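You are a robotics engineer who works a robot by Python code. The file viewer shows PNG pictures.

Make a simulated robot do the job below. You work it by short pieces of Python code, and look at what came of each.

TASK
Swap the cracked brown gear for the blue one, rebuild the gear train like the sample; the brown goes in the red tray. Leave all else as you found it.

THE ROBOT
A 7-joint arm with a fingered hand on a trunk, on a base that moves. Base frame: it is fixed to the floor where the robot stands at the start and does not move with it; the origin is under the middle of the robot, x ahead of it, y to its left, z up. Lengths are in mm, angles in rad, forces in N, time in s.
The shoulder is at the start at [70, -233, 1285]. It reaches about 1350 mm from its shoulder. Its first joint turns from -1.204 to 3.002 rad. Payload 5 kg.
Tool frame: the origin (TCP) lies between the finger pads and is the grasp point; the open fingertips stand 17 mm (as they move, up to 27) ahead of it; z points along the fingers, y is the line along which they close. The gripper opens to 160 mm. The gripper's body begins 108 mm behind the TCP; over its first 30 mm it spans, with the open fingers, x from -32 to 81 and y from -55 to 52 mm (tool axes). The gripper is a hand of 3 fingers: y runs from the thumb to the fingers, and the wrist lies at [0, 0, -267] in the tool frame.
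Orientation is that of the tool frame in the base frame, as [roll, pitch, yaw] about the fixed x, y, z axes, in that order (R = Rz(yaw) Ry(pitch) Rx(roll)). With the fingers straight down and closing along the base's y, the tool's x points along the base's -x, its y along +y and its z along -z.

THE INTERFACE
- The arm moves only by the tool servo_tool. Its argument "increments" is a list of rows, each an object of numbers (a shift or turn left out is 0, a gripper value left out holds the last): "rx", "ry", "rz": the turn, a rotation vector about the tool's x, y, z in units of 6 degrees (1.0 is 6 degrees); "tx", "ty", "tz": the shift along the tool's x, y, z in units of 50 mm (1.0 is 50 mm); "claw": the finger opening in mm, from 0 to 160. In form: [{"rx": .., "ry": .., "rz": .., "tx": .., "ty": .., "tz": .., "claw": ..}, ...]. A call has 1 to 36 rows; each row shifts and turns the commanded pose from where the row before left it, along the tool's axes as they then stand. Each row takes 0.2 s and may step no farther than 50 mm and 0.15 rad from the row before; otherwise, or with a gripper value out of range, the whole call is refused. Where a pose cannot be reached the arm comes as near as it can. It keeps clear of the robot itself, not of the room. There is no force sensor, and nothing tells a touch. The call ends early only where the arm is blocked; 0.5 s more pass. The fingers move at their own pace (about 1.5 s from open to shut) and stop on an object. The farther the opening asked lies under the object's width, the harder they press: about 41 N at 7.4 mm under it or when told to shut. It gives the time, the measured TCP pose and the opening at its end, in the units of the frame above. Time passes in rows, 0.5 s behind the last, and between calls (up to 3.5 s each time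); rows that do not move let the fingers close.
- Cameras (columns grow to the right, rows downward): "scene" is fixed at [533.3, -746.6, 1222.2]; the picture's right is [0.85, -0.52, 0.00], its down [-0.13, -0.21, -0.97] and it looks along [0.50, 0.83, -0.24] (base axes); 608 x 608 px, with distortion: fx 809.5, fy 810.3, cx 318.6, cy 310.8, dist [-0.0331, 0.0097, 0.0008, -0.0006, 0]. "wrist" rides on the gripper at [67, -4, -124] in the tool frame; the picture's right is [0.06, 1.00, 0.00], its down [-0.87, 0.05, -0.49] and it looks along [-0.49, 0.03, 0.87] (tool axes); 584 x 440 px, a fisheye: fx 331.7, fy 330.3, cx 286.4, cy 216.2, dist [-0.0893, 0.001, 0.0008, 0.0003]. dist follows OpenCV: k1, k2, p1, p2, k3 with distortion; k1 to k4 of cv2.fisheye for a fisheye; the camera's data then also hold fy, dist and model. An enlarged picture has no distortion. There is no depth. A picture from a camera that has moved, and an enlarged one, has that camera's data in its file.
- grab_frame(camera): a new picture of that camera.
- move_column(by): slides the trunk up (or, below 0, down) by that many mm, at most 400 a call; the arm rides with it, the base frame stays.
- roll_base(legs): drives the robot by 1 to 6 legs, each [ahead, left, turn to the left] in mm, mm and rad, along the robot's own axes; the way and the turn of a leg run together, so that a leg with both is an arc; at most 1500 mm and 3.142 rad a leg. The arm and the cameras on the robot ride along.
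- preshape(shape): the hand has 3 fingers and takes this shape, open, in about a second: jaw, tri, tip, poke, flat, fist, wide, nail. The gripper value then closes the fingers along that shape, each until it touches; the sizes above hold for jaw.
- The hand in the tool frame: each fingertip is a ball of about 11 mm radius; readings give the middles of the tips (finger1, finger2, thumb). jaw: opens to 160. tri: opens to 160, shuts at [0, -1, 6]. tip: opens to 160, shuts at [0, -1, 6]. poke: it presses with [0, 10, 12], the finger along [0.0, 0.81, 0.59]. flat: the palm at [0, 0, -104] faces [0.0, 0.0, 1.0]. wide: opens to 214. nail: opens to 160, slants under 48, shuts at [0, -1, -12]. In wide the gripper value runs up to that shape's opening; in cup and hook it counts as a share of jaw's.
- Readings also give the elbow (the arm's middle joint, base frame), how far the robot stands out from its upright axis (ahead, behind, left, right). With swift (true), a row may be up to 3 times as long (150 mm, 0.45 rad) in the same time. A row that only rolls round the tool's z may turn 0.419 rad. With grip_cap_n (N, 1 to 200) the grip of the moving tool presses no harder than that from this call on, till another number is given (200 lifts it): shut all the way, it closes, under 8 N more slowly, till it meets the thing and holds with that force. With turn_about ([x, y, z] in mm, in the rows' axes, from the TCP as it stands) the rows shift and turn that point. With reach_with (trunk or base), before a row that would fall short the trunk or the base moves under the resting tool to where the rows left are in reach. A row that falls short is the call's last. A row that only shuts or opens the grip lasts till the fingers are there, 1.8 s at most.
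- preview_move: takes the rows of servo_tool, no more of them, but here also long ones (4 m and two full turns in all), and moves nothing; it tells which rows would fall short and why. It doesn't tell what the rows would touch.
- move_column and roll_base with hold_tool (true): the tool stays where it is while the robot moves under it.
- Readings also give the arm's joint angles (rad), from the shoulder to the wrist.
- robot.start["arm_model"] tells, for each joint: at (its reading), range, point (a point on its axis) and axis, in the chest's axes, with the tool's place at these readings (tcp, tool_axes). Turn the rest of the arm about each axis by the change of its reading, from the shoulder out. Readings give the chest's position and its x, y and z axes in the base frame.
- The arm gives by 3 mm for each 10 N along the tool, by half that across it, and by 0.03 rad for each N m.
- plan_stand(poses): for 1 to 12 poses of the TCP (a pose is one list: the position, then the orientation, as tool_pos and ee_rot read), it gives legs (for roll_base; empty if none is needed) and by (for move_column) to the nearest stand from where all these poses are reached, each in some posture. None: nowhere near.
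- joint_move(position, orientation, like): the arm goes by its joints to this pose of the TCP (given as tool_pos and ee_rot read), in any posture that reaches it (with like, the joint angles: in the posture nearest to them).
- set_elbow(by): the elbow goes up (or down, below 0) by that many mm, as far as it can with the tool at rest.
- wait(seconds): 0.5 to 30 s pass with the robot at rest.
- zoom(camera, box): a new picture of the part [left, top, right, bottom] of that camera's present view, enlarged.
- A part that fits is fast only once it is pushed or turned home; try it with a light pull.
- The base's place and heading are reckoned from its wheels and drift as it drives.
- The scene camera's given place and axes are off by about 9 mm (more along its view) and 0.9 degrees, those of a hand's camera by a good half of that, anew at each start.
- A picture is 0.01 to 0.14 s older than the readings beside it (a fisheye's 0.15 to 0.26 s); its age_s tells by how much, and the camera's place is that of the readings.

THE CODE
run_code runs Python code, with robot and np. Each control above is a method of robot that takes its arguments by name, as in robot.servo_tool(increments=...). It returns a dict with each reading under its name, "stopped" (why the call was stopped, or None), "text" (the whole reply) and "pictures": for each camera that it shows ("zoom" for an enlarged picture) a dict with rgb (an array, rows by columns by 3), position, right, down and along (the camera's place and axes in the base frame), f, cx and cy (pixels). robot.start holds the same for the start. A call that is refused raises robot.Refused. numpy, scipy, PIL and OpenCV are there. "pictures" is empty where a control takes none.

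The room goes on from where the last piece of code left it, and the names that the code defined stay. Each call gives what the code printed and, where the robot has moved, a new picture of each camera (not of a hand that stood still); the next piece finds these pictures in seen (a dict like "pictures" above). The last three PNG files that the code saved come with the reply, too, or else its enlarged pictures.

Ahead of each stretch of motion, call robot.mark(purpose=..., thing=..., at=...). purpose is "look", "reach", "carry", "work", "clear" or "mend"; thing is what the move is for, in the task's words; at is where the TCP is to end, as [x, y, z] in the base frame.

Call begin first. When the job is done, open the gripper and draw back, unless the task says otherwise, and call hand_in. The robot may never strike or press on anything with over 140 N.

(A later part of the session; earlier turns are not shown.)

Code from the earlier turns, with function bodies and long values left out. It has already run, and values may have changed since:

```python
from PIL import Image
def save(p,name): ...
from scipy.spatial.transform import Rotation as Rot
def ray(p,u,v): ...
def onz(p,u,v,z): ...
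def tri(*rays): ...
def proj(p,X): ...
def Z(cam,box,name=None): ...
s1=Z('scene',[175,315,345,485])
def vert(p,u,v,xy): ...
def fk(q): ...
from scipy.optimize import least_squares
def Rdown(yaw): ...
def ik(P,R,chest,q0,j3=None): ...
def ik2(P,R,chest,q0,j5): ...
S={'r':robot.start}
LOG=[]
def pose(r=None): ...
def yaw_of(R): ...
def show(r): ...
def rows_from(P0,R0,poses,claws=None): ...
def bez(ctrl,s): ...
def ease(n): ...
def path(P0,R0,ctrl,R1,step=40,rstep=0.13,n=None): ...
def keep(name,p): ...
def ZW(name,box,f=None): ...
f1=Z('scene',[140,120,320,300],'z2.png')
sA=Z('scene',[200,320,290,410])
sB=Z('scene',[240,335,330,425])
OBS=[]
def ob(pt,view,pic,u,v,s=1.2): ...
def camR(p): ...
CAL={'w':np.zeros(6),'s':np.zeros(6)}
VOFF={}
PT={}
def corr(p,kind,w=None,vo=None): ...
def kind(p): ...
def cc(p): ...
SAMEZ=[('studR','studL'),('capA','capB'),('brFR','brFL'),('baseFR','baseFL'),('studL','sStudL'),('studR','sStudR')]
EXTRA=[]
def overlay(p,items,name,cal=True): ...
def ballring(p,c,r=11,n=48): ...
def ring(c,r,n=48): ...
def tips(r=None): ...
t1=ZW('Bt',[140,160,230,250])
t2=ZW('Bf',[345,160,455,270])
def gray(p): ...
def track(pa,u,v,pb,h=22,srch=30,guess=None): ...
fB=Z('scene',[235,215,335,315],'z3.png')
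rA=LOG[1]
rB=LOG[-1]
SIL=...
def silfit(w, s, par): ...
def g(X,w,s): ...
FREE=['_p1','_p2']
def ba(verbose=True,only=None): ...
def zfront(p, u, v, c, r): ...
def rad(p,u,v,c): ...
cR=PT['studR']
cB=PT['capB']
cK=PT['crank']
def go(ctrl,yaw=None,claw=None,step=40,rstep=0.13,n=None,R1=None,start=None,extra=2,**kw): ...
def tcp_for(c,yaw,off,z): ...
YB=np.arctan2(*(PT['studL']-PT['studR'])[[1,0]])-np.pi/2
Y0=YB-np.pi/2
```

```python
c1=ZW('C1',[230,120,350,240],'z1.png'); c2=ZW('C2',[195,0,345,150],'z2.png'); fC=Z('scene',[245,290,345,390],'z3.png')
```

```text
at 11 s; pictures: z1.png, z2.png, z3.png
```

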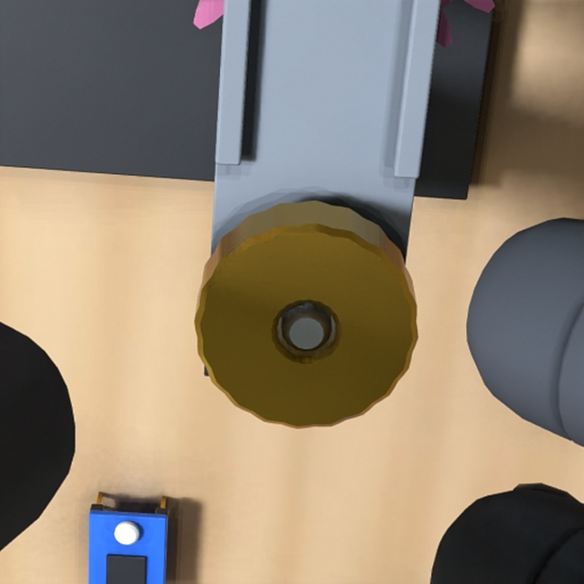

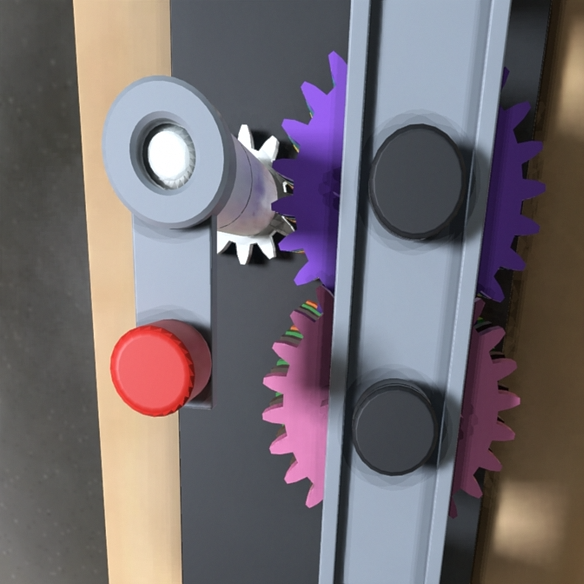

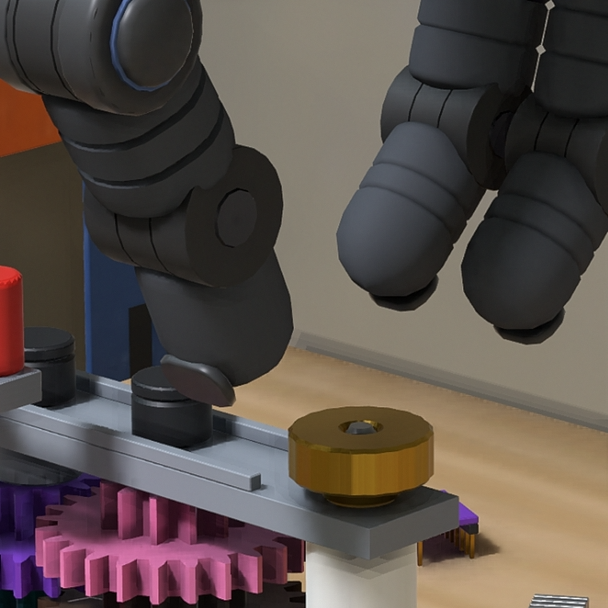

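```python
c3=ZW('C3',[225,205,355,335],'z1.png'); c4=ZW('C4',[230,315,340,425],'z2.png'); c5=ZW('C5',[380,0,545,165],'z3.png')
```

```text
at 11 s; pictures: z1.png, z2.png, z3.png
```

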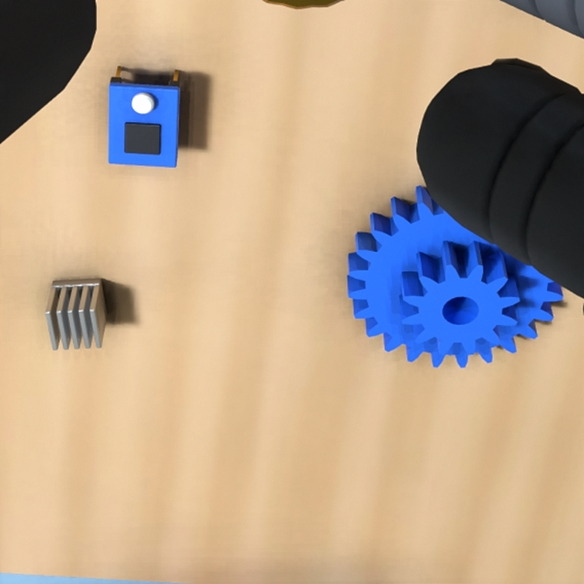

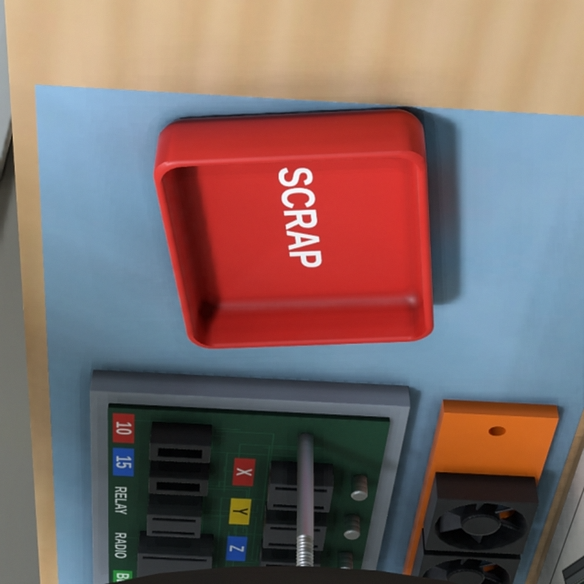

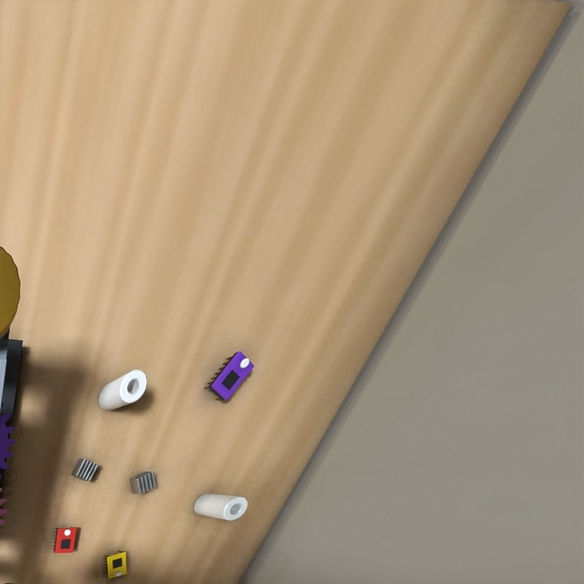

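```python
for k,p,u,v in [('studR',c1,306,333),('capA',c2,415,179),('capB',c2,393,430),('knob',c2,152,371),('crank',c2,165,153),('bluechip',c3,143,103),('bluehole',c3,460,311),('spacer2',c5,133,386),('redchip',c5,67,533)]: ob(k,'C',p,u,v,1.2 if p is not c5 else 0.8)
rC=S['r']
SIL+=[(rC,0,fC,[(337,240),(343,265),(360,286)]),(rC,1,fC,[(461,268),(466,296),(482,317)]),(rC,2,fC,[(294,322),(288,348),(270,370),(245,383)]),
      (rC,0,c1,[(545,220),(505,243),(478,280),(467,325),(480,368)]),(rC,2,c1,[(35,342),(62,378),(75,430),(68,465),(40,512)])]
ba(only=['studR','studL','capA','capB','crank','knob','brFR','brFL','baseFR','bluehole','_p1','_p2'])
print(np.round(silfit(CAL['w'],CAL['s'],np.r_[PT['_p1'],PT['_p2']]),1))
k1=ZW('Ck',[60,150,260,350],'z1.png'); k2=ZW('Ck2',[320,130,520,330],'z2.png'); k3=Z('scene',[225,205,385,365],'z3.png')
```

```text
w [ 1.04 -2.32 -8.71] [-3.1  -3.73 -6.7 ] sd [0.45 0.38 0.69] [1.5  1.92 2.13]
s [  1.8   -2.6  -10.34] [-11.26  17.09   3.67]
A [-0.77  0.03  1.37] [ 0.44 -0.02  0.56]
B [ 0.09 -0.04 -0.41] [-0.12  0.55  0.23]
C [ 0.21 -0.01 -0.33] [ 0.37 -0.56 -0.17]
baseFR [914.09 -72.7  861.07] [0.38 0.41 0.83]
bluehole [1044.01 -159.61  867.48] [0.62 0.56 0.82]
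brFL [911.7   90.65 939.09] [0.41 0.66 0.66]
brFR [954.47 -60.2  939.06] [0.34 0.33 0.65]
capA [938.95  35.59 951.43] [0.35 0.46 0.65]
capB [948.91   0.83 951.49] [0.33 0.37 0.65]
crank [904.36  25.73 963.18] [0.28 0.45 0.64]
knob [911.92   0.2  977.23] [0.26 0.38 0.62]
studL [925.84  80.99 952.74] [0.4  0.59 0.64]
studR [961.99 -44.83 952.79] [0.32 0.31 0.63]
_p1 [-0.38  0.03  0.3 ] [0.43 0.31 0.55]
_p2 [-0.14 10.52 11.71] [0.54 0.23 0.18]
rms 0.5843402267212168 cost 43.46821745807384
[-0.2  0.4  0.3  0.6  1.   0.8  0.3  0.7  0.2 -0.2 -0.3 -0.9 -0.4 -0.1 -0.1 -0.4  0.4  0.8  0.5 -0.   0.1 -0.8  0.7  0.8  1.   0.1 -0.4 -0.2  0.2 -0.1  0.5
  1.   0.2  1.2 -0.2 -0.5  0.5 -0.7 -0.5  0.9  0.7  0.5  0.1 -0.5 -0.2 -0.5 -0.5 -0.1 -0.3 -0.4 -0.1 -0.2 -0.3 -0.1  0.  -0.4 -0.7  0.2  0.1 -0.2 -0.2 -1.
 -0.2 -0.5 -0.5 -0.9 -0.6]
at 11 s; pictures: z1.png, z2.png, z3.png
```

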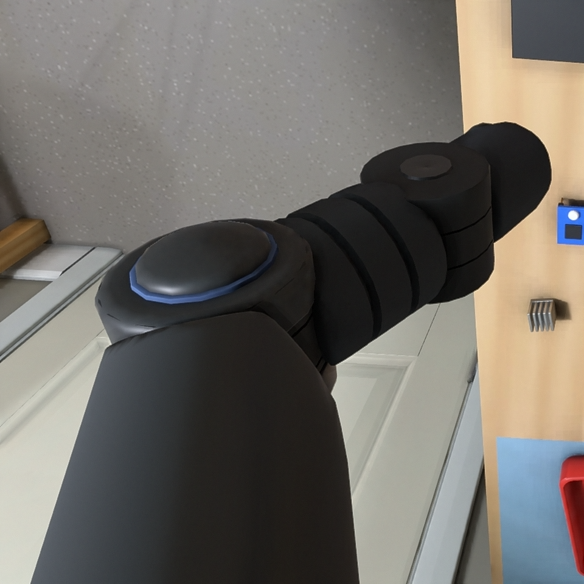

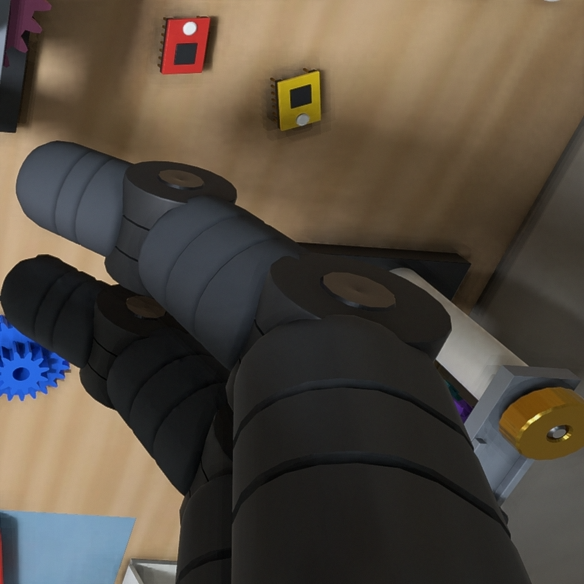

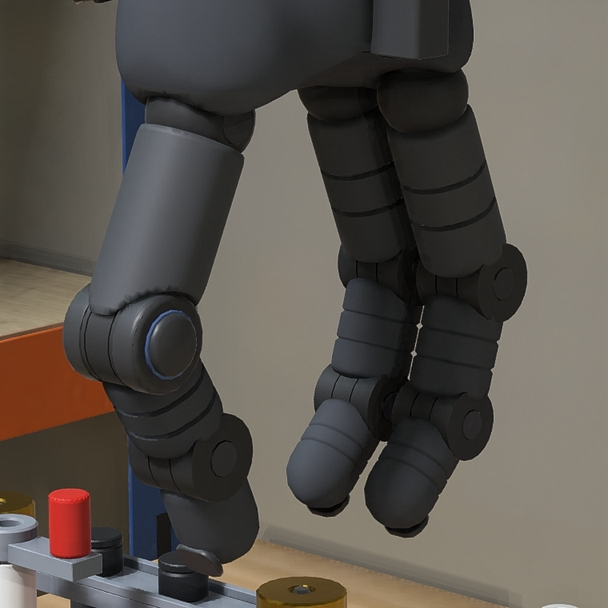

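```python
def intool(p,u,v,axis,val,r=None):
    P,R=pose(r); o,d=ray(cc(p),u,v); o=R.T@(o-P); d=R.T@d; return o+d*(val-o[axis])/d[axis]
print('thumb distal pin',intool(k1,426,166,0,13),intool(k3,224,459,0,-13))
print('thumb distal disc',[intool(k1,u,v,0,12.5) for u,v in [(362,175),(490,168),(430,143)]])
print('thumb mid pin',intool(k1,204,262,0,16),intool(k3,171,345,0,-16))
print('thumb mid disc',[intool(k1,u,v,0,14) for u,v in [(97,295),(312,262)]])
print('finger distal pin',intool(k2,180,179,0,27),intool(k3,471,425,0,-27))
print('finger distal disc',[intool(k2,u,v,0,26.5) for u,v in [(124,175),(236,192)]])
print('finger mid pin',intool(k2,359,289,0,28),intool(k3,504,283,0,-28))
print('finger mid disc',[intool(k2,u,v,0,27.5) for u,v in [(270,275),(450,320)]])
print('nail thumb',[intool(fC,u,v,0,x) for u,v,x in [(162,368,6),(228,405,-6),(233,398,-7)]])
print('nail finger',[intool(fC,u,v,0,x) for u,v,x in [(405,310,15),(530,343,-15),(564,320,-19)]])
print(S['r']['fingertips'])
```

```text
thumb distal pin [ 13.   -41.26 -18.56] [-13.   -42.15 -17.8 ]
thumb distal disc [array([ 12.5 , -52.02, -22.7 ]), array([ 12.5 , -29.35, -16.83]), array([ 12.5 , -43.6 ,  -7.65])]
thumb mid pin [ 16.   -61.17 -55.91] [-16.   -64.8  -53.55]
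thumb mid disc [array([ 14.  , -72.38, -61.72]), array([ 14.  , -48.34, -51.88])]
finger distal pin [ 27.    45.61 -13.96] [-27.    44.66 -12.69]
finger distal disc [array([ 26.5 ,  35.26, -12.57]), array([ 26.5 ,  55.28, -17.32])]
finger mid pin [ 28.    58.19 -52.51] [-28.    57.17 -52.21]
finger mid disc [array([ 27.5 ,  47.16, -49.28]), array([ 27.5 ,  67.46, -58.24])]
nail thumb [array([  6.  , -40.96,  12.65]), array([ -6.  , -37.21,  17.54]), array([ -7.  , -37.01,  16.12])]
nail finger [array([15.  , 31.19, 20.08]), array([-15.  ,  31.32,  20.13]), array([-19.  ,  35.94,  16.02])]
[[14.9, 28.4, 6.0], [-15.2, 28.9, 6.2], [0.1, -31.5, 4.6]]
at 11 s; pictures: none, as the robot has not moved
```

```python
P,R=pose()
for row in ([{}],[{'tz':6}],[{'tz':60}],[{'tx':60}]):
    g_=robot.preview_move(increments=row); print(g_['text'])
    t=np.array([row[0].get('tx',0),0,row[0].get('tz',0)])*50
    print('  from measured',[np.round(P+R@(t+np.array(x)),1) for x in S['r']['fingertips']])
print(g_.keys())
```

```text
every row is in reach
fingertips at the last pose, as now bent (base frame): [[983.0, -24.0, 979.0], [991.0, -53.0, 978.0], [930.0, -55.0, 980.0]]
  from measured [array([982. , -24.5, 979.2]), array([990.8, -53.2, 978.9]), array([928.6, -55.4, 980.9])]
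every row is in reach
fingertips at the last pose, as now bent (base frame): [[982.0, -24.0, 679.0], [991.0, -52.0, 678.0], [929.0, -55.0, 680.0]]
  from measured [array([979.8, -24.2, 679.2]), array([988.7, -52.9, 678.9]), array([926.4, -55.1, 680.9])]
Traceback (most recent call last):
  File "code30", line 4, in <module>
    g_=robot.preview_move(increments=row); print(g_['text'])
Refused: 60 is not a number from -30 to 30
at 11 s; pictures: scene, wrist
```

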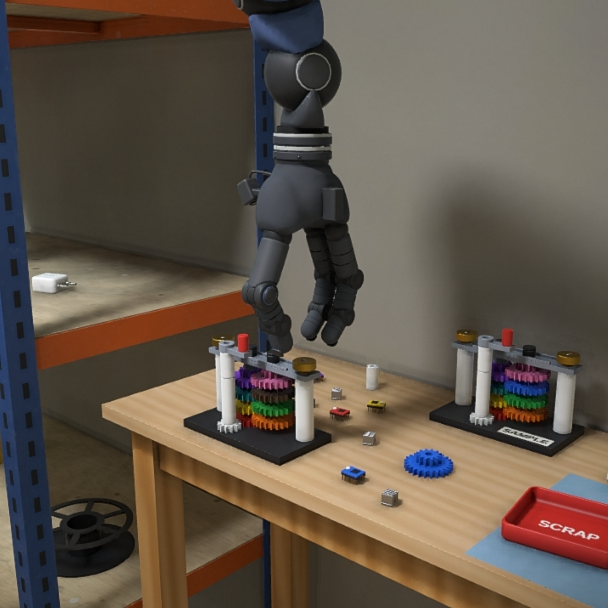

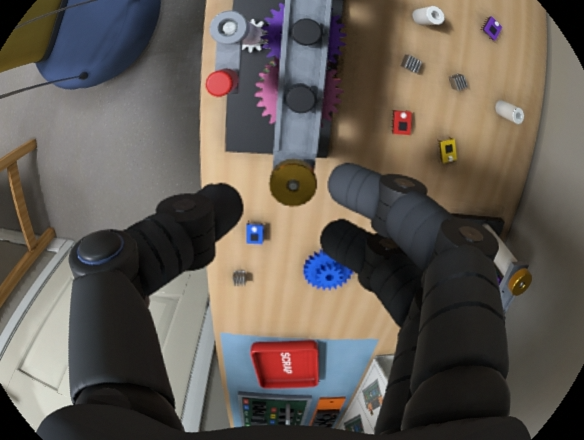

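```python
import re,time,ast
def apply(P,R,rows):
    for w in rows:
        P=P+R@np.array([w.get('tx',0),w.get('ty',0),w.get('tz',0)])*50
        R=R@Rot.from_rotvec(np.radians(6)*np.array([w.get('rx',0),w.get('ry',0),w.get('rz',0)])).as_matrix()
    return P,R
def cmd_pose(n=10,seed=0):
    rs=np.random.RandomState(seed); data=[]
    for i in range(n):
        t=rs.uniform(-1,1,3); t*= (25 if i%2 else 1)/np.linalg.norm(t); rv=rs.uniform(-1,1,3); rv*=rs.uniform(10,28)/np.linalg.norm(rv)
        rows=[dict(tx=t[0],ty=t[1],tz=t[2]),dict(rx=rv[0],ry=rv[1],rz=rv[2])]; rows=[{k:float(v) for k,v in w.items()} for w in rows]
        tx=robot.preview_move(increments=rows)['text']; m=re.search(r'as now bent \(base frame\): (\[\[.*?\]\])',tx)
        if m: data.append((rows,np.array(ast.literal_eval(m.group(1)))))
        else: print(tx)
    P0,R0=pose()
    def f(x):
        e=[]
        for rows,T_ in data:
            P,R=apply(P0+x[:3],Rot.from_rotvec(x[3:6]).as_matrix()@R0,rows); e+=list((P+x[6:].reshape(3,3)@R.T-T_).ravel())
        return e
    s=least_squares(f,np.r_[np.zeros(6),np.ravel(S['r']['fingertips'])])
    return P0+s.x[:3],Rot.from_rotvec(s.x[3:6]).as_matrix()@R0,s.x[6:].reshape(3,3),np.sqrt(np.mean(s.fun**2))
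t=time.time(); out=cmd_pose(); print(time.time()-t); print(out[0],yaw_of(out[1]),out[1][:,2]*100,out[2],out[3]); print(pose()[0])
```

```text
10.530317544937134
[959.33 -46.73 984.5 ] -1.289987936820621 [  -0.31    0.24 -100.  ] [[ 15.02  28.62   5.82]
 [-14.95  28.81   5.96]
 [  0.12 -31.05   4.91]] 0.27926203859697873
[958.9 -46.7 985.3]
at 11 s; pictures: scene, wrist
```

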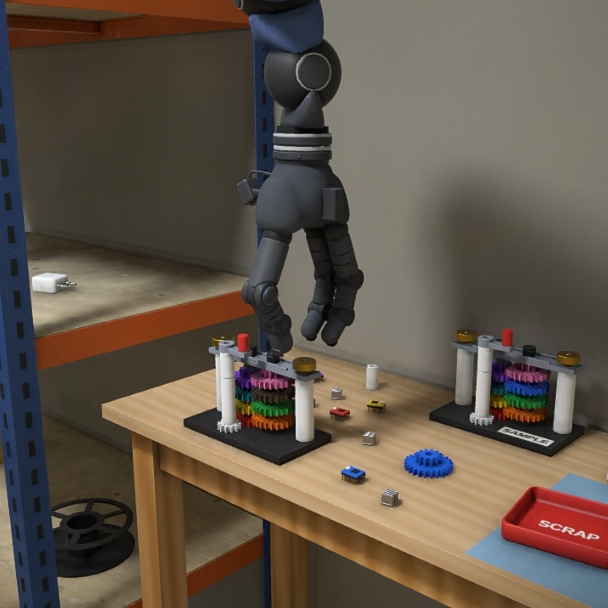

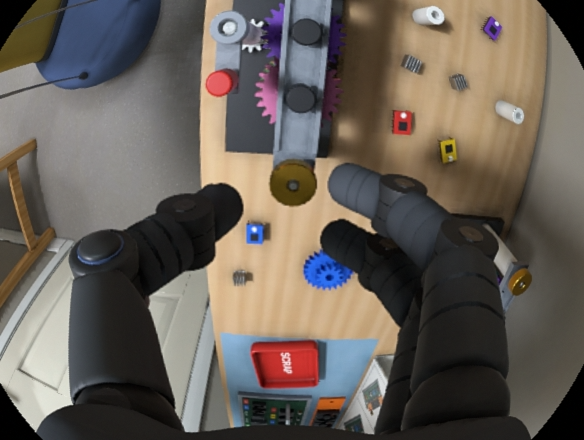

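```python
CMD=[out[0],out[1]]
def run(ps,claws=None,extra=2,pre=[],post=[],**kw):
    rows=list(pre)+rows_from(CMD[0],CMD[1],ps,claws)+list(post)+[{} for _ in range(extra)]
    r=None
    while rows:
        part,rows=rows[:36],rows[36:]
        r=robot.servo_tool(increments=part,**kw); CMD[0],CMD[1]=apply(CMD[0],CMD[1],part)
        if r['stopped']: break
    show(r); print('  cmd',CMD[0],'err',pose()[0]-CMD[0])
    if r['stopped']: print(r['text'])
    return r
def go(ctrl,yaw=None,claw=None,step=40,rstep=0.13,n=None,R1=None,**kw):
    if R1 is None: R1=CMD[1] if yaw is None else Rdown(yaw)
    ps=path(CMD[0],CMD[1],ctrl,R1,step,rstep,n)
    return run(ps,None if claw is None else [claw]+[None]*(len(ps)-1),**kw)
def center(r=None,rn=13):
    r=r or S['r']; t=np.array(r['fingertips'],float); t[:2,1]-=0.4
    s=least_squares(lambda x:np.linalg.norm(t[:,:2]-x[:2],axis=1)-np.array([10.5,10.5,11.7])-x[2],[0,0,rn])
    P,R=pose(r); return s.x, P+R@np.array([s.x[0],s.x[1],6])
robot.mark(purpose='reach',thing='right brass nut of the gear train',at=[960,-45,960])
r=go([tcp_for(PT['studR'],Y0,(0,1.9),959.5)],yaw=Y0,step=10,post=[{},{'claw':0}],grip_cap_n=35)
print(center())
d1=ZW('D1',[230,150,350,270],'z1.png'); fD=Z('scene',[255,315,355,415],'z2.png')
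```

```text
t 14.4 stop None P [959.2 -44.2 962.9] yaw -1.298 z-axis [  -0.6   -0.2 -100. ] w 11.1 tips [[15.0, 13.0, 5.4], [-14.7, 16.9, 5.7], [0.2, -9.7, 0.7]] q [1.927, 0.363, -2.016, 1.71, -1.22, 0.286, 2.62]
  cmd [960.17 -45.35 959.5 ] err [-0.97  1.15  3.4 ]
(array([-0.72,  7.89,  5.91]), array([966.95, -42.78, 956.85]))
at 14 s; pictures: scene, wrist, z1.png, z2.png
```

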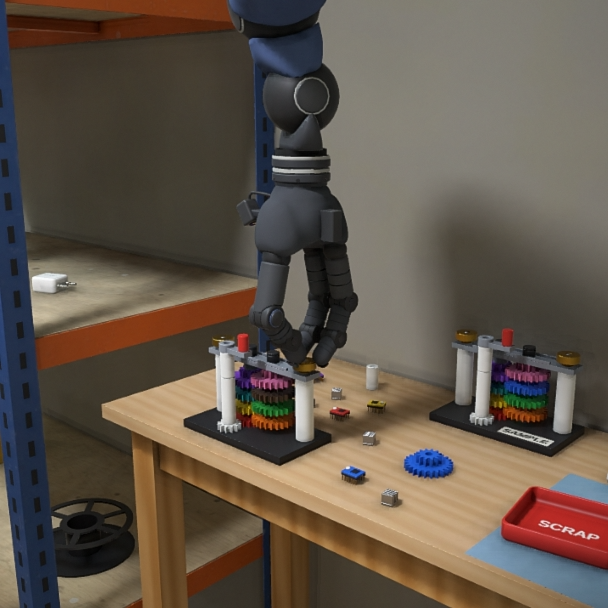

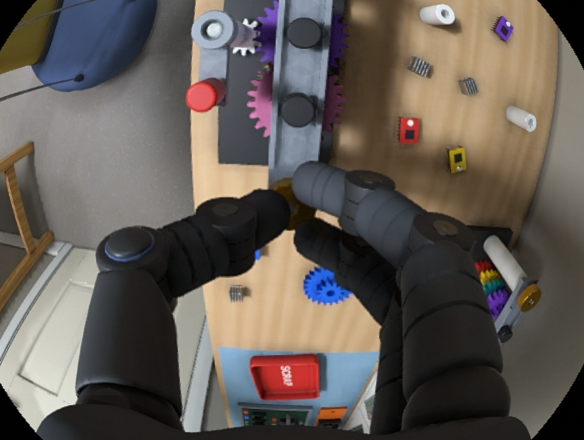

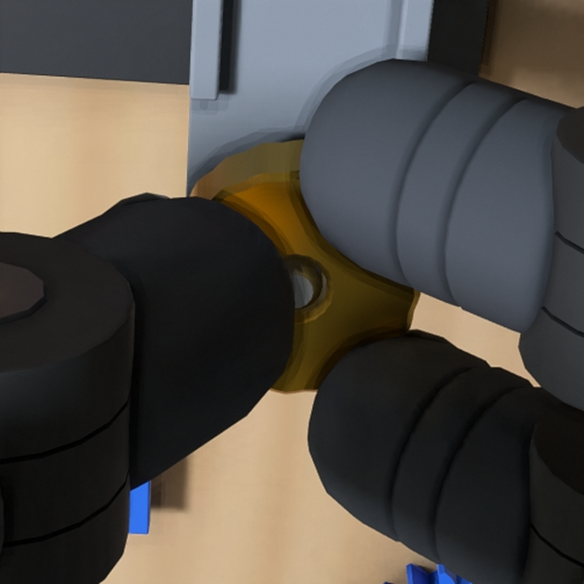

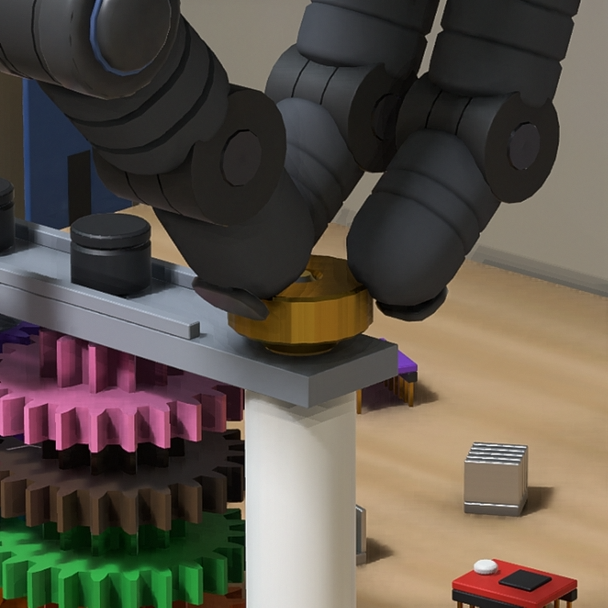

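```python
tD=tips()
def ballr(p,r=None): return [ballring(p,c,rr) for c,rr in zip(tips(r),(10.5,10.5,11.7))]
cR=PT['studR']
overlay(fD,ballr(fD)+[ring([cR[0],cR[1],952.2],13)],'z1.png'); overlay(d1,ballr(d1)+[ring([cR[0],cR[1],952.2],13),cR],'z2.png')
overlay(fC,ballr(fC,rC)+[ring([cR[0],cR[1],952.2],13)],'z3.png')
print(tD)
print('knurl top',zfront(sB,437,197,cR,13),'knurl bottom',zfront(sB,437,247,cR,13))
```

```text
[array([967.64, -26.26, 957.41]), array([979.4 , -53.81, 957.09]), array([949.8 , -46.63, 962.26])]
knurl top 952.4184511546806 knurl bottom 944.1003987815875
at 14 s; pictures: z1.png, z2.png, z3.png
```

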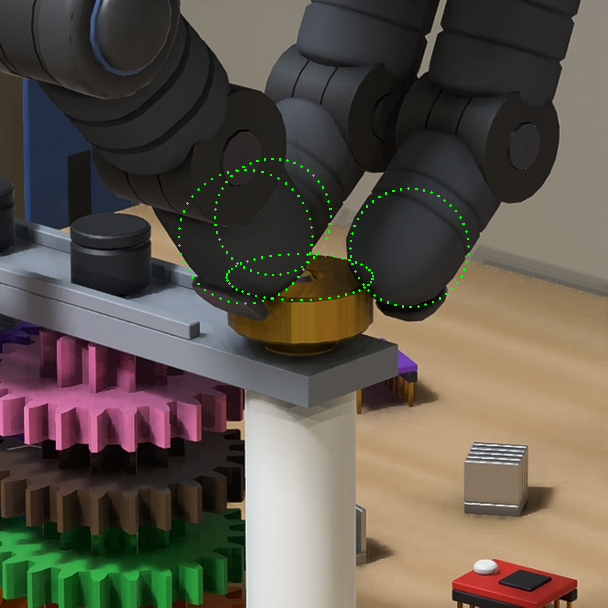

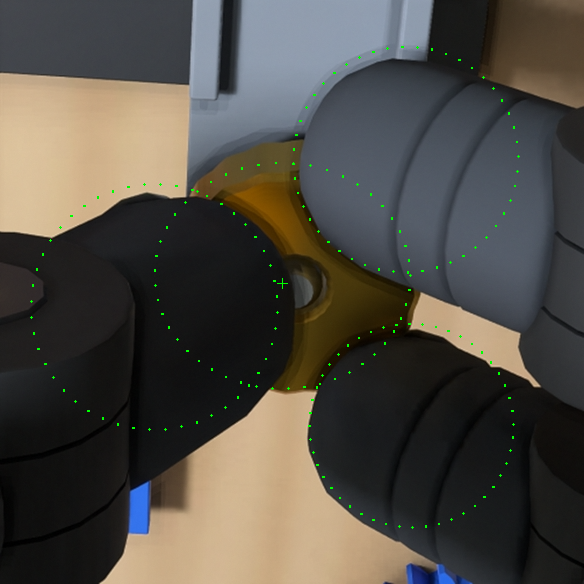

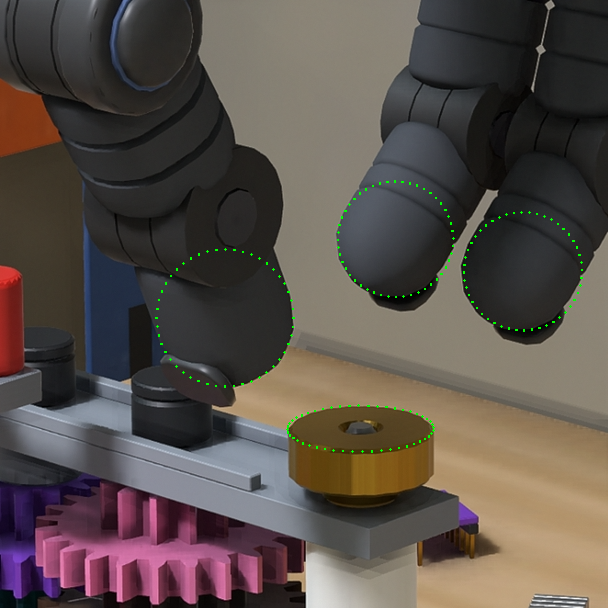

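```python
def turn_rows(ang,dz=0,mx=0.3):
    n=1
    while np.diff(np.r_[0,ease(n)]).max()*abs(ang)>mx: n+=1
    d=np.diff(np.r_[0,ease(n)])
    return [dict(rz=float(-ang*x/np.radians(6)),**({'tz':float(-dz*x/50)} if dz else {})) for x in d]
def run_about(rows,off,extra=2,**kw):
    rows=list(rows)+[{} for _ in range(extra)]; a=np.array([off[0],off[1],0.])
    r=robot.servo_tool(increments=rows,turn_about=[float(x) for x in a],**kw)
    P,R=apply(CMD[0]+CMD[1]@a,CMD[1],rows); CMD[0],CMD[1]=P-R@a,R
    show(r); print('  cmd',CMD[0],'err',pose()[0]-CMD[0])
    if r['stopped']: print(r['text'])
    return r
robot.mark(purpose='work',thing='right brass nut: unscrew it',at=[964,-45,960])
try:
    r=run_about(turn_rows(1.75-Y0,mx=0.25),(0,1.9))
except robot.Refused as e:
    print('refused',e)
fE=Z('scene',[255,315,355,415],'z1.png'); e1=ZW('E1',[230,150,350,270],'z2.png')
```

```text
t 17.9 stop None P [964.9 -46.1 962.6] yaw 1.746 z-axis [   0.8   -0.2 -100. ] w 10.1 tips [[15.4, 11.9, 4.8], [-14.3, 14.9, 5.9], [0.2, -9.7, 0.7]] q [2.035, 0.309, -2.19, 1.726, -1.047, 0.356, -0.37]
  cmd [963.86 -44.49 959.5 ] err [ 1.04 -1.61  3.1 ]
at 18 s; pictures: scene, wrist, z1.png, z2.png
```

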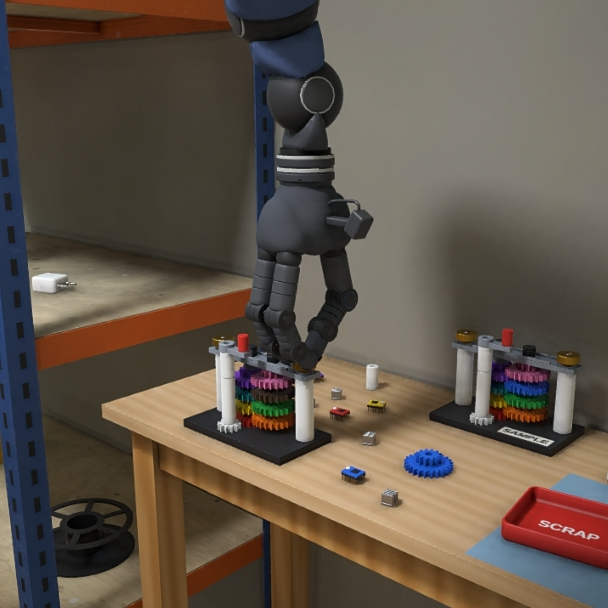

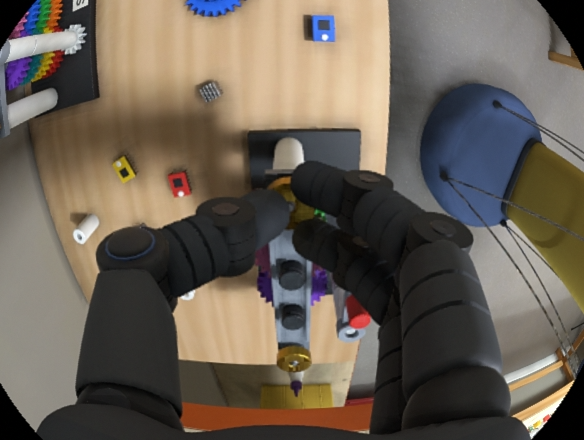

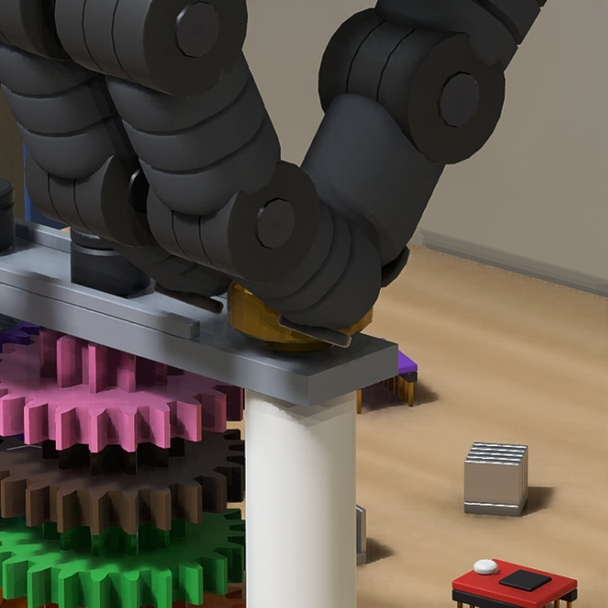

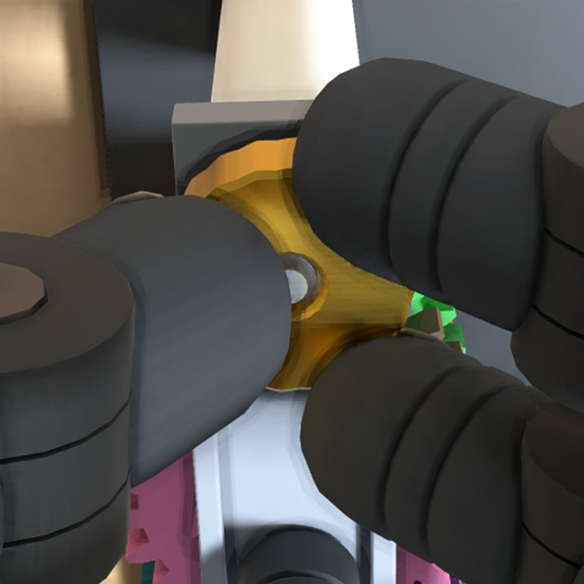

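```python
def crop(p,box,s=4): 
    im=Image.fromarray(np.asarray(p['rgb']).astype('uint8')).crop(box); return im.resize((im.width*s,im.height*s),Image.BICUBIC)
def side(ims,name,gain=1.0):
    a=np.hstack([np.array(i) for i in ims]).astype(float); a=255*(a/255)**(1/gain); Image.fromarray(a.astype('uint8')).save(name)
side([crop(fD,(210,250,410,380),3),crop(fE,(210,250,410,380),3)],'z1.png',1.6)
```

```text
at 18 s; pictures: z1.png
```

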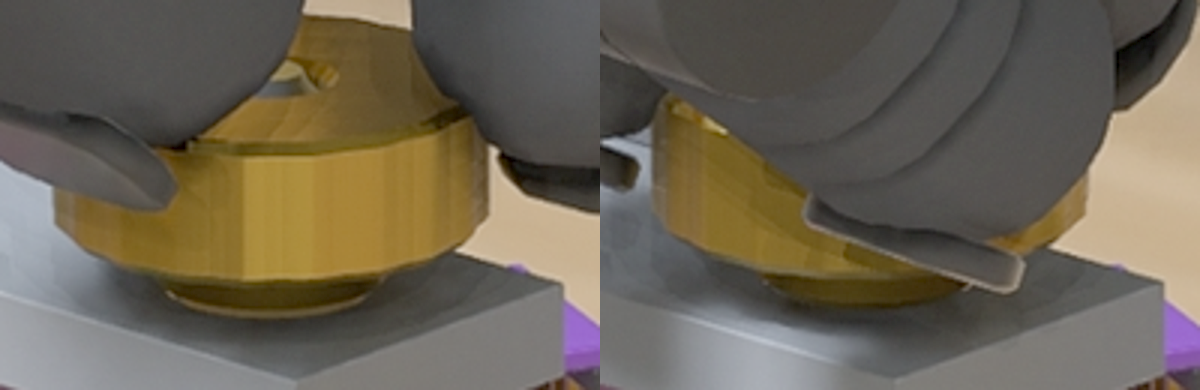

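```python
r=run_about(turn_rows(2.5,mx=0.35),(0,1.9))
fF=Z('scene',[255,315,355,415],'z1.png'); e2=ZW('F1',[230,150,350,270],'z2.png')
side([crop(fD,(210,250,410,380),3),crop(fF,(210,250,410,380),3)],'z3.png',1.6)
print(S['r']['text'])
```

```text
t 20.4 stop None P [961.1 -41.5 964. ] yaw -2.029 z-axis [   0.2    0.3 -100. ] w 10.1 tips [[15.4, 11.9, 4.8], [-14.3, 14.9, 5.9], [0.2, -9.7, 0.7]] q [2.093, 0.269, -2.286, 1.745, -0.934, 0.398, -2.829]
  cmd [960.29 -43.98 959.5 ] err [0.81 2.48 4.5 ]
clock: 20.4
tool_pos: [961.1, -41.5, 964.0]
ee_rot: [-3.142, -0.003, 1.113]
width: 10.1
shape: jaw
fingertips: [[15.4, 11.9, 4.8], [-14.3, 14.9, 5.9], [0.2, -9.7, 0.7]]
joint angles: [2.093, 0.269, -2.286, 1.745, -0.934, 0.398, -2.829]
elbow: [737.7, -353.3, 1536.1]
joints allow a turn about the tool's z of: [5.934, -0.175]
trunk travel left (down, up): [-675.0, 265.0]
robot x, y, heading: [179.3, 0.6, 0.002]
stands out: [854.0, 280.0, 280.0, 448.0]
chest position: [184.5, -1.6, 1284.4]
chest axes: [[1.0, 0.0001, -0.0045], [-0.0001, 1.0, 0.002], [0.0045, -0.002, 1.0]]
at 20 s; pictures: scene, wrist, z1.png, z2.png, z3.png
```

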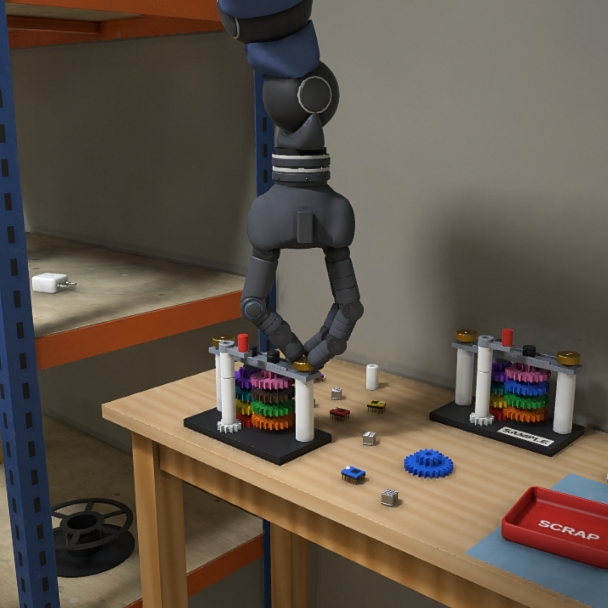

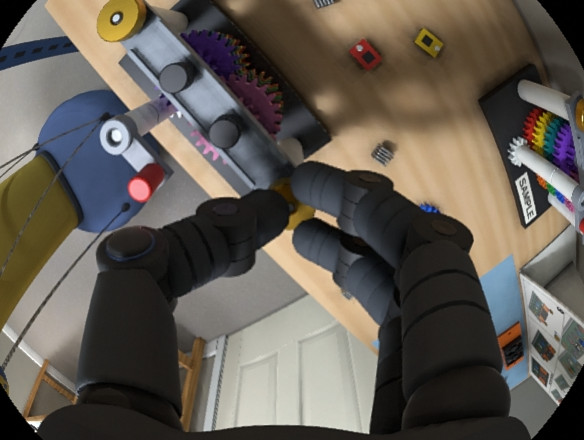

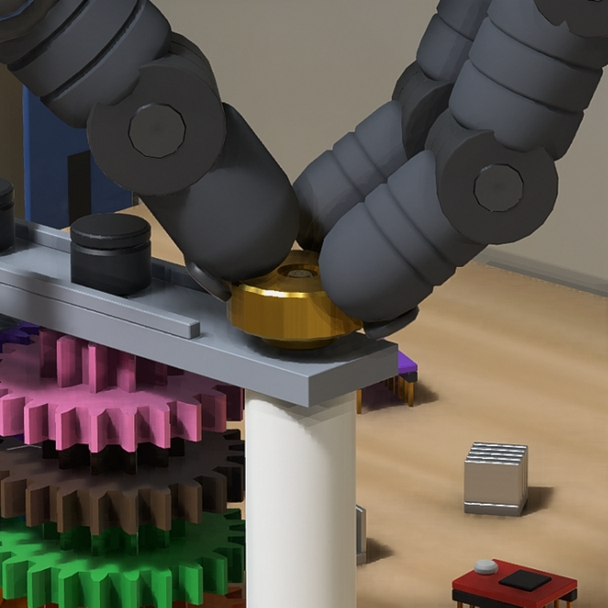

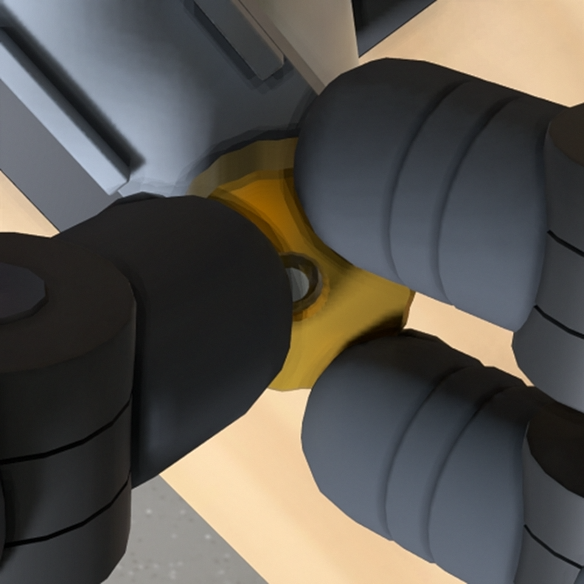

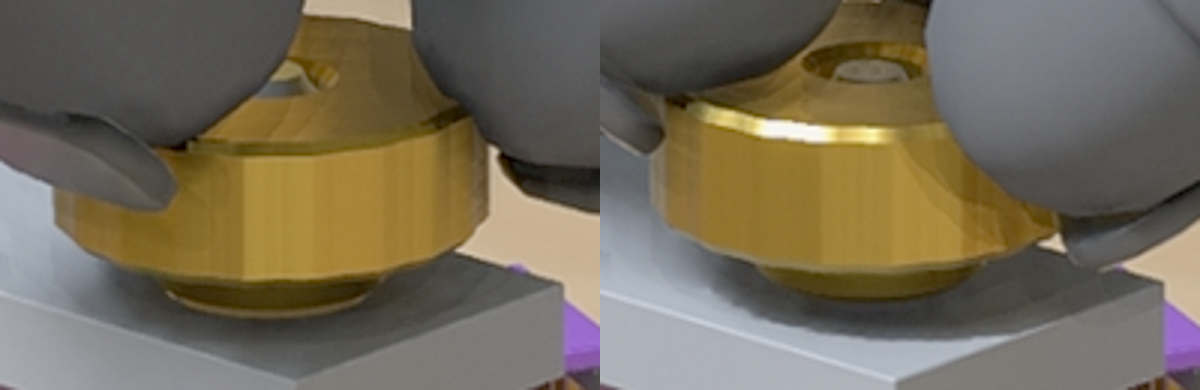

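```python
U=np.radians(6)
def back_rows(ang,lift,drop,open_=36):
    # ang: change of yaw (signed); lift on the first rows, drop on the last
    s=np.sign(ang); head=[0.04,0.13]; tail=[0.145,0.10,0.04]
    mid=abs(ang)-sum(head)-sum(tail); n=int(np.ceil(mid/0.41))
    w=np.ones(n+1); w[0]=w[-1]=0.65; w=w/w.sum()*mid
    rows=[{'claw':open_}] if open_ else []
    rows+=[dict(rz=float(-s*a/U),tz=float(-lift*f/50)) for a,f in zip(head,(0.6,0.4))]
    rows+=[dict(rz=float(-s*a/U)) for a in w]
    rows+=[dict(rz=float(-s*a/U),tz=float(drop*f/50)) for a,f in zip(tail,(0.4,0.4,0.2))]
    return rows
robot.mark(purpose='work',thing='right brass nut: unscrew it',at=[960,-45,960])
YAW=Y0+(1.75-Y0)+2.5
r=run_about(back_rows(-1.55-YAW,11,11)+[{},{'claw':0}],(0,1.9),extra=1,grip_cap_n=15); YAW=-1.55
print(center())
fG=Z('scene',[255,315,355,415],'z1.png'); e2=ZW('G1',[230,150,350,270],'z2.png')
```

```text
t 27.4 stop None P [960.2 -44.1 959.3] yaw -1.544 z-axis [  -0.3   -0.2 -100. ] w 16.0 tips [[14.9, 16.8, 6.1], [-14.5, 16.7, 6.1], [0.0, -19.7, 4.3]] q [1.899, 0.374, -1.983, 1.71, -1.246, 0.258, 2.861]
  cmd [960.09 -44.86 959.5 ] err [ 0.11  0.76 -0.2 ]
(array([ 0.25,  2.02, 10.03]), array([962.2 , -43.81, 953.29]))
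at 27 s; pictures: scene, wrist, z1.png, z2.png
```

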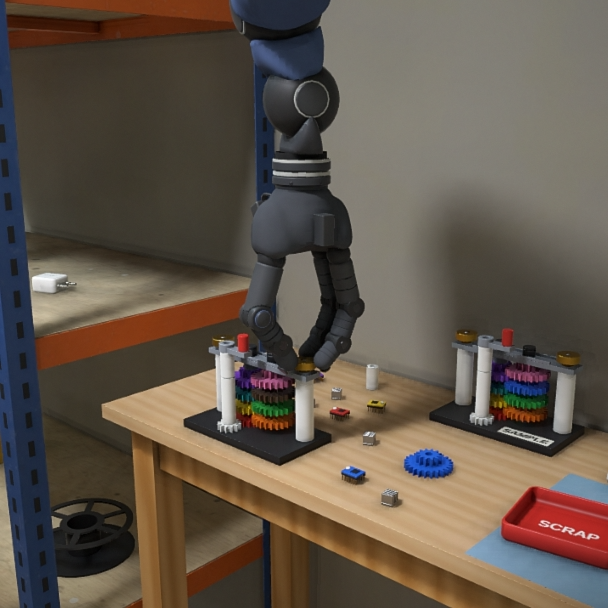

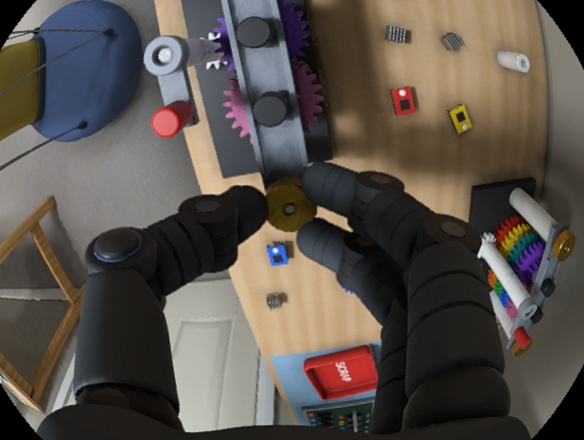

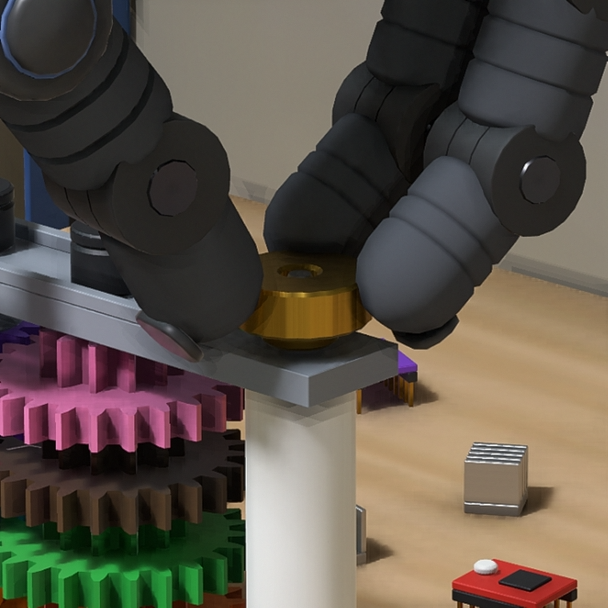

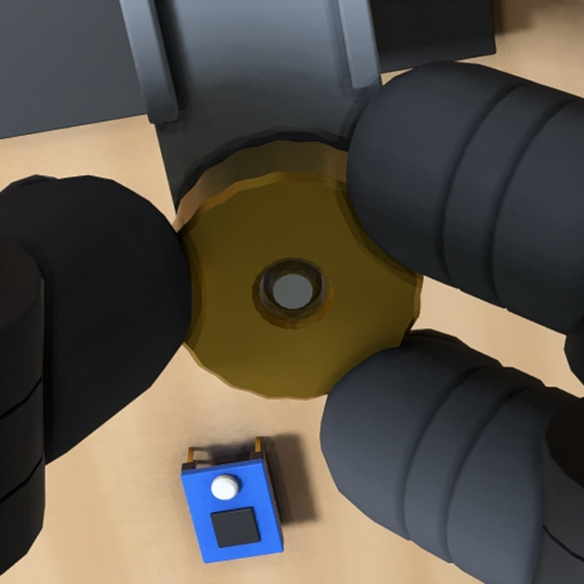

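```python
def stroke_rows(ang,dz=0,mx=0.36):
    s=np.sign(ang); head=[0.06,0.14]; tail=[0.14,0.06]
    mid=abs(ang)-sum(head)-sum(tail); n=int(np.ceil(mid/mx))
    w=np.ones(n+1); w[0]=w[-1]=0.7; w=w/w.sum()*mid
    rows=[dict(rz=float(-s*a/U),tz=float(-dz*0.25/50)) for a in head]+[dict(rz=float(-s*a/U)) for a in w]+[dict(rz=float(-s*a/U),tz=float(-dz*0.25/50)) for a in tail]
    return rows
def nutpic(name=None,box=[280,345,330,395]): return Z('scene',box,name)
r=run_about(stroke_rows(5.8,0.9),(0,1.9),extra=1); YAW+=5.8
print(center())
fH=Z('scene',[255,315,355,415],'z1.png'); e2=ZW('H1',[230,150,350,270],'z2.png')
side([crop(fF,(210,230,410,380),3),crop(fH,(210,230,410,380),3)],'z3.png',1.6)
```

```text
t 31.8 stop None P [960.8 -44.  961.4] yaw -2.033 z-axis [   0.1   -0.2 -100. ] w 16.0 tips [[15.5, 18.1, 5.4], [-15.4, 14.8, 6.4], [0.0, -19.7, 4.3]] q [2.18, 0.188, -2.445, 1.766, -0.749, 0.454, -2.752]
  cmd [960.29 -43.98 960.4 ] err [ 0.51 -0.02  1.  ]
(array([ 1.52,  2.27, 10.32]), array([963.51, -43.66, 955.4 ]))
at 32 s; pictures: scene, wrist, z1.png, z2.png, z3.png
```

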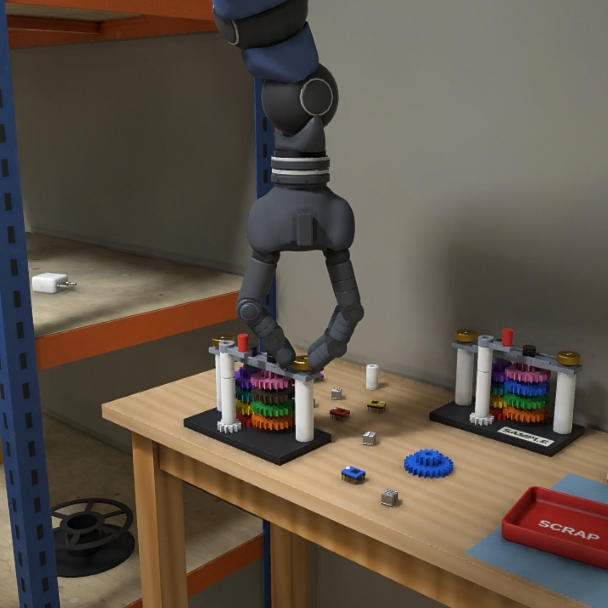

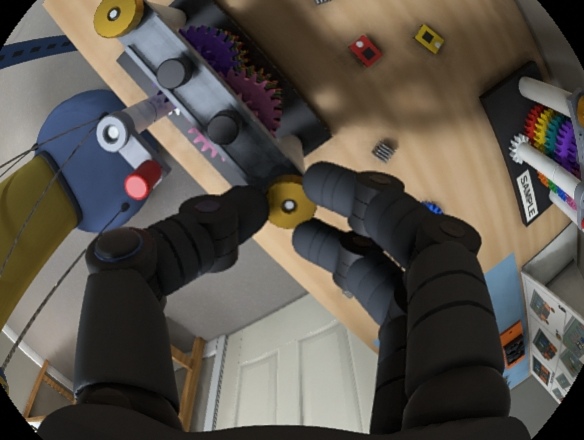

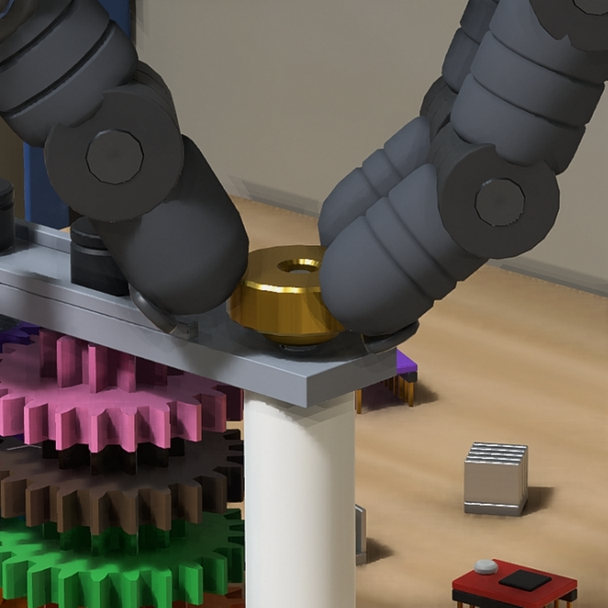

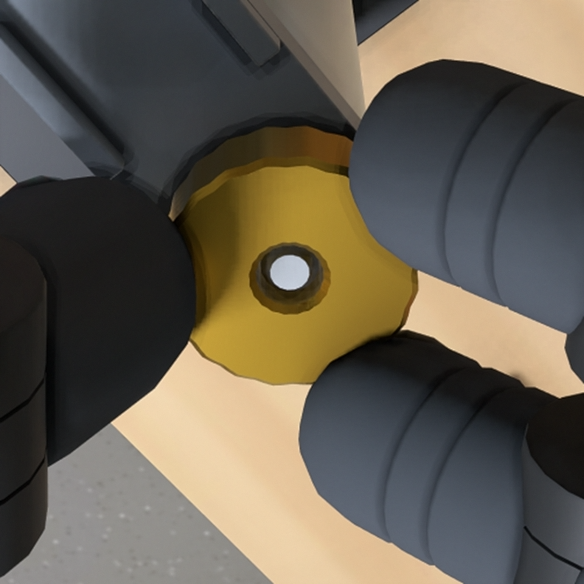

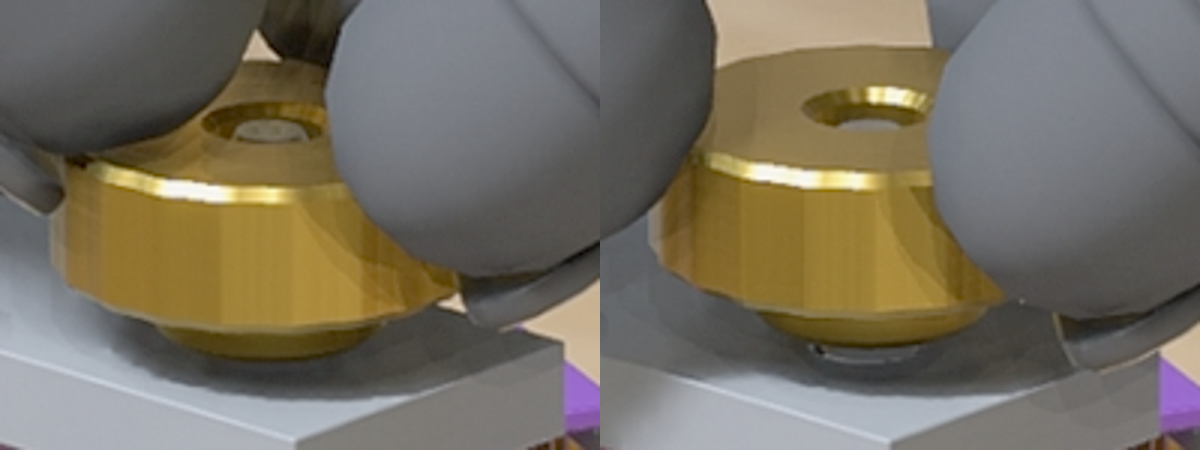

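```python
r=run_about([dict(tz=-2.5/50)],(0,1.9),extra=1)
fI=Z('scene',[255,315,355,415])
side([crop(fH,(210,220,410,410),3),crop(fI,(210,220,410,410),3)],'z3.png',1.6)
```

```text
t 32.4 stop None P [960.2 -42.8 962.8] yaw -2.033 z-axis [  -0.1   -0.1 -100. ] w 15.3 tips [[15.5, 18.1, 5.4], [-15.4, 14.8, 6.4], [-0.2, -18.4, 4.1]] q [2.168, 0.204, -2.417, 1.763, -0.784, 0.447, -2.765]
  cmd [960.29 -43.98 962.9 ] err [-0.09  1.18 -0.1 ]
at 32 s; pictures: scene, wrist, z3.png
```

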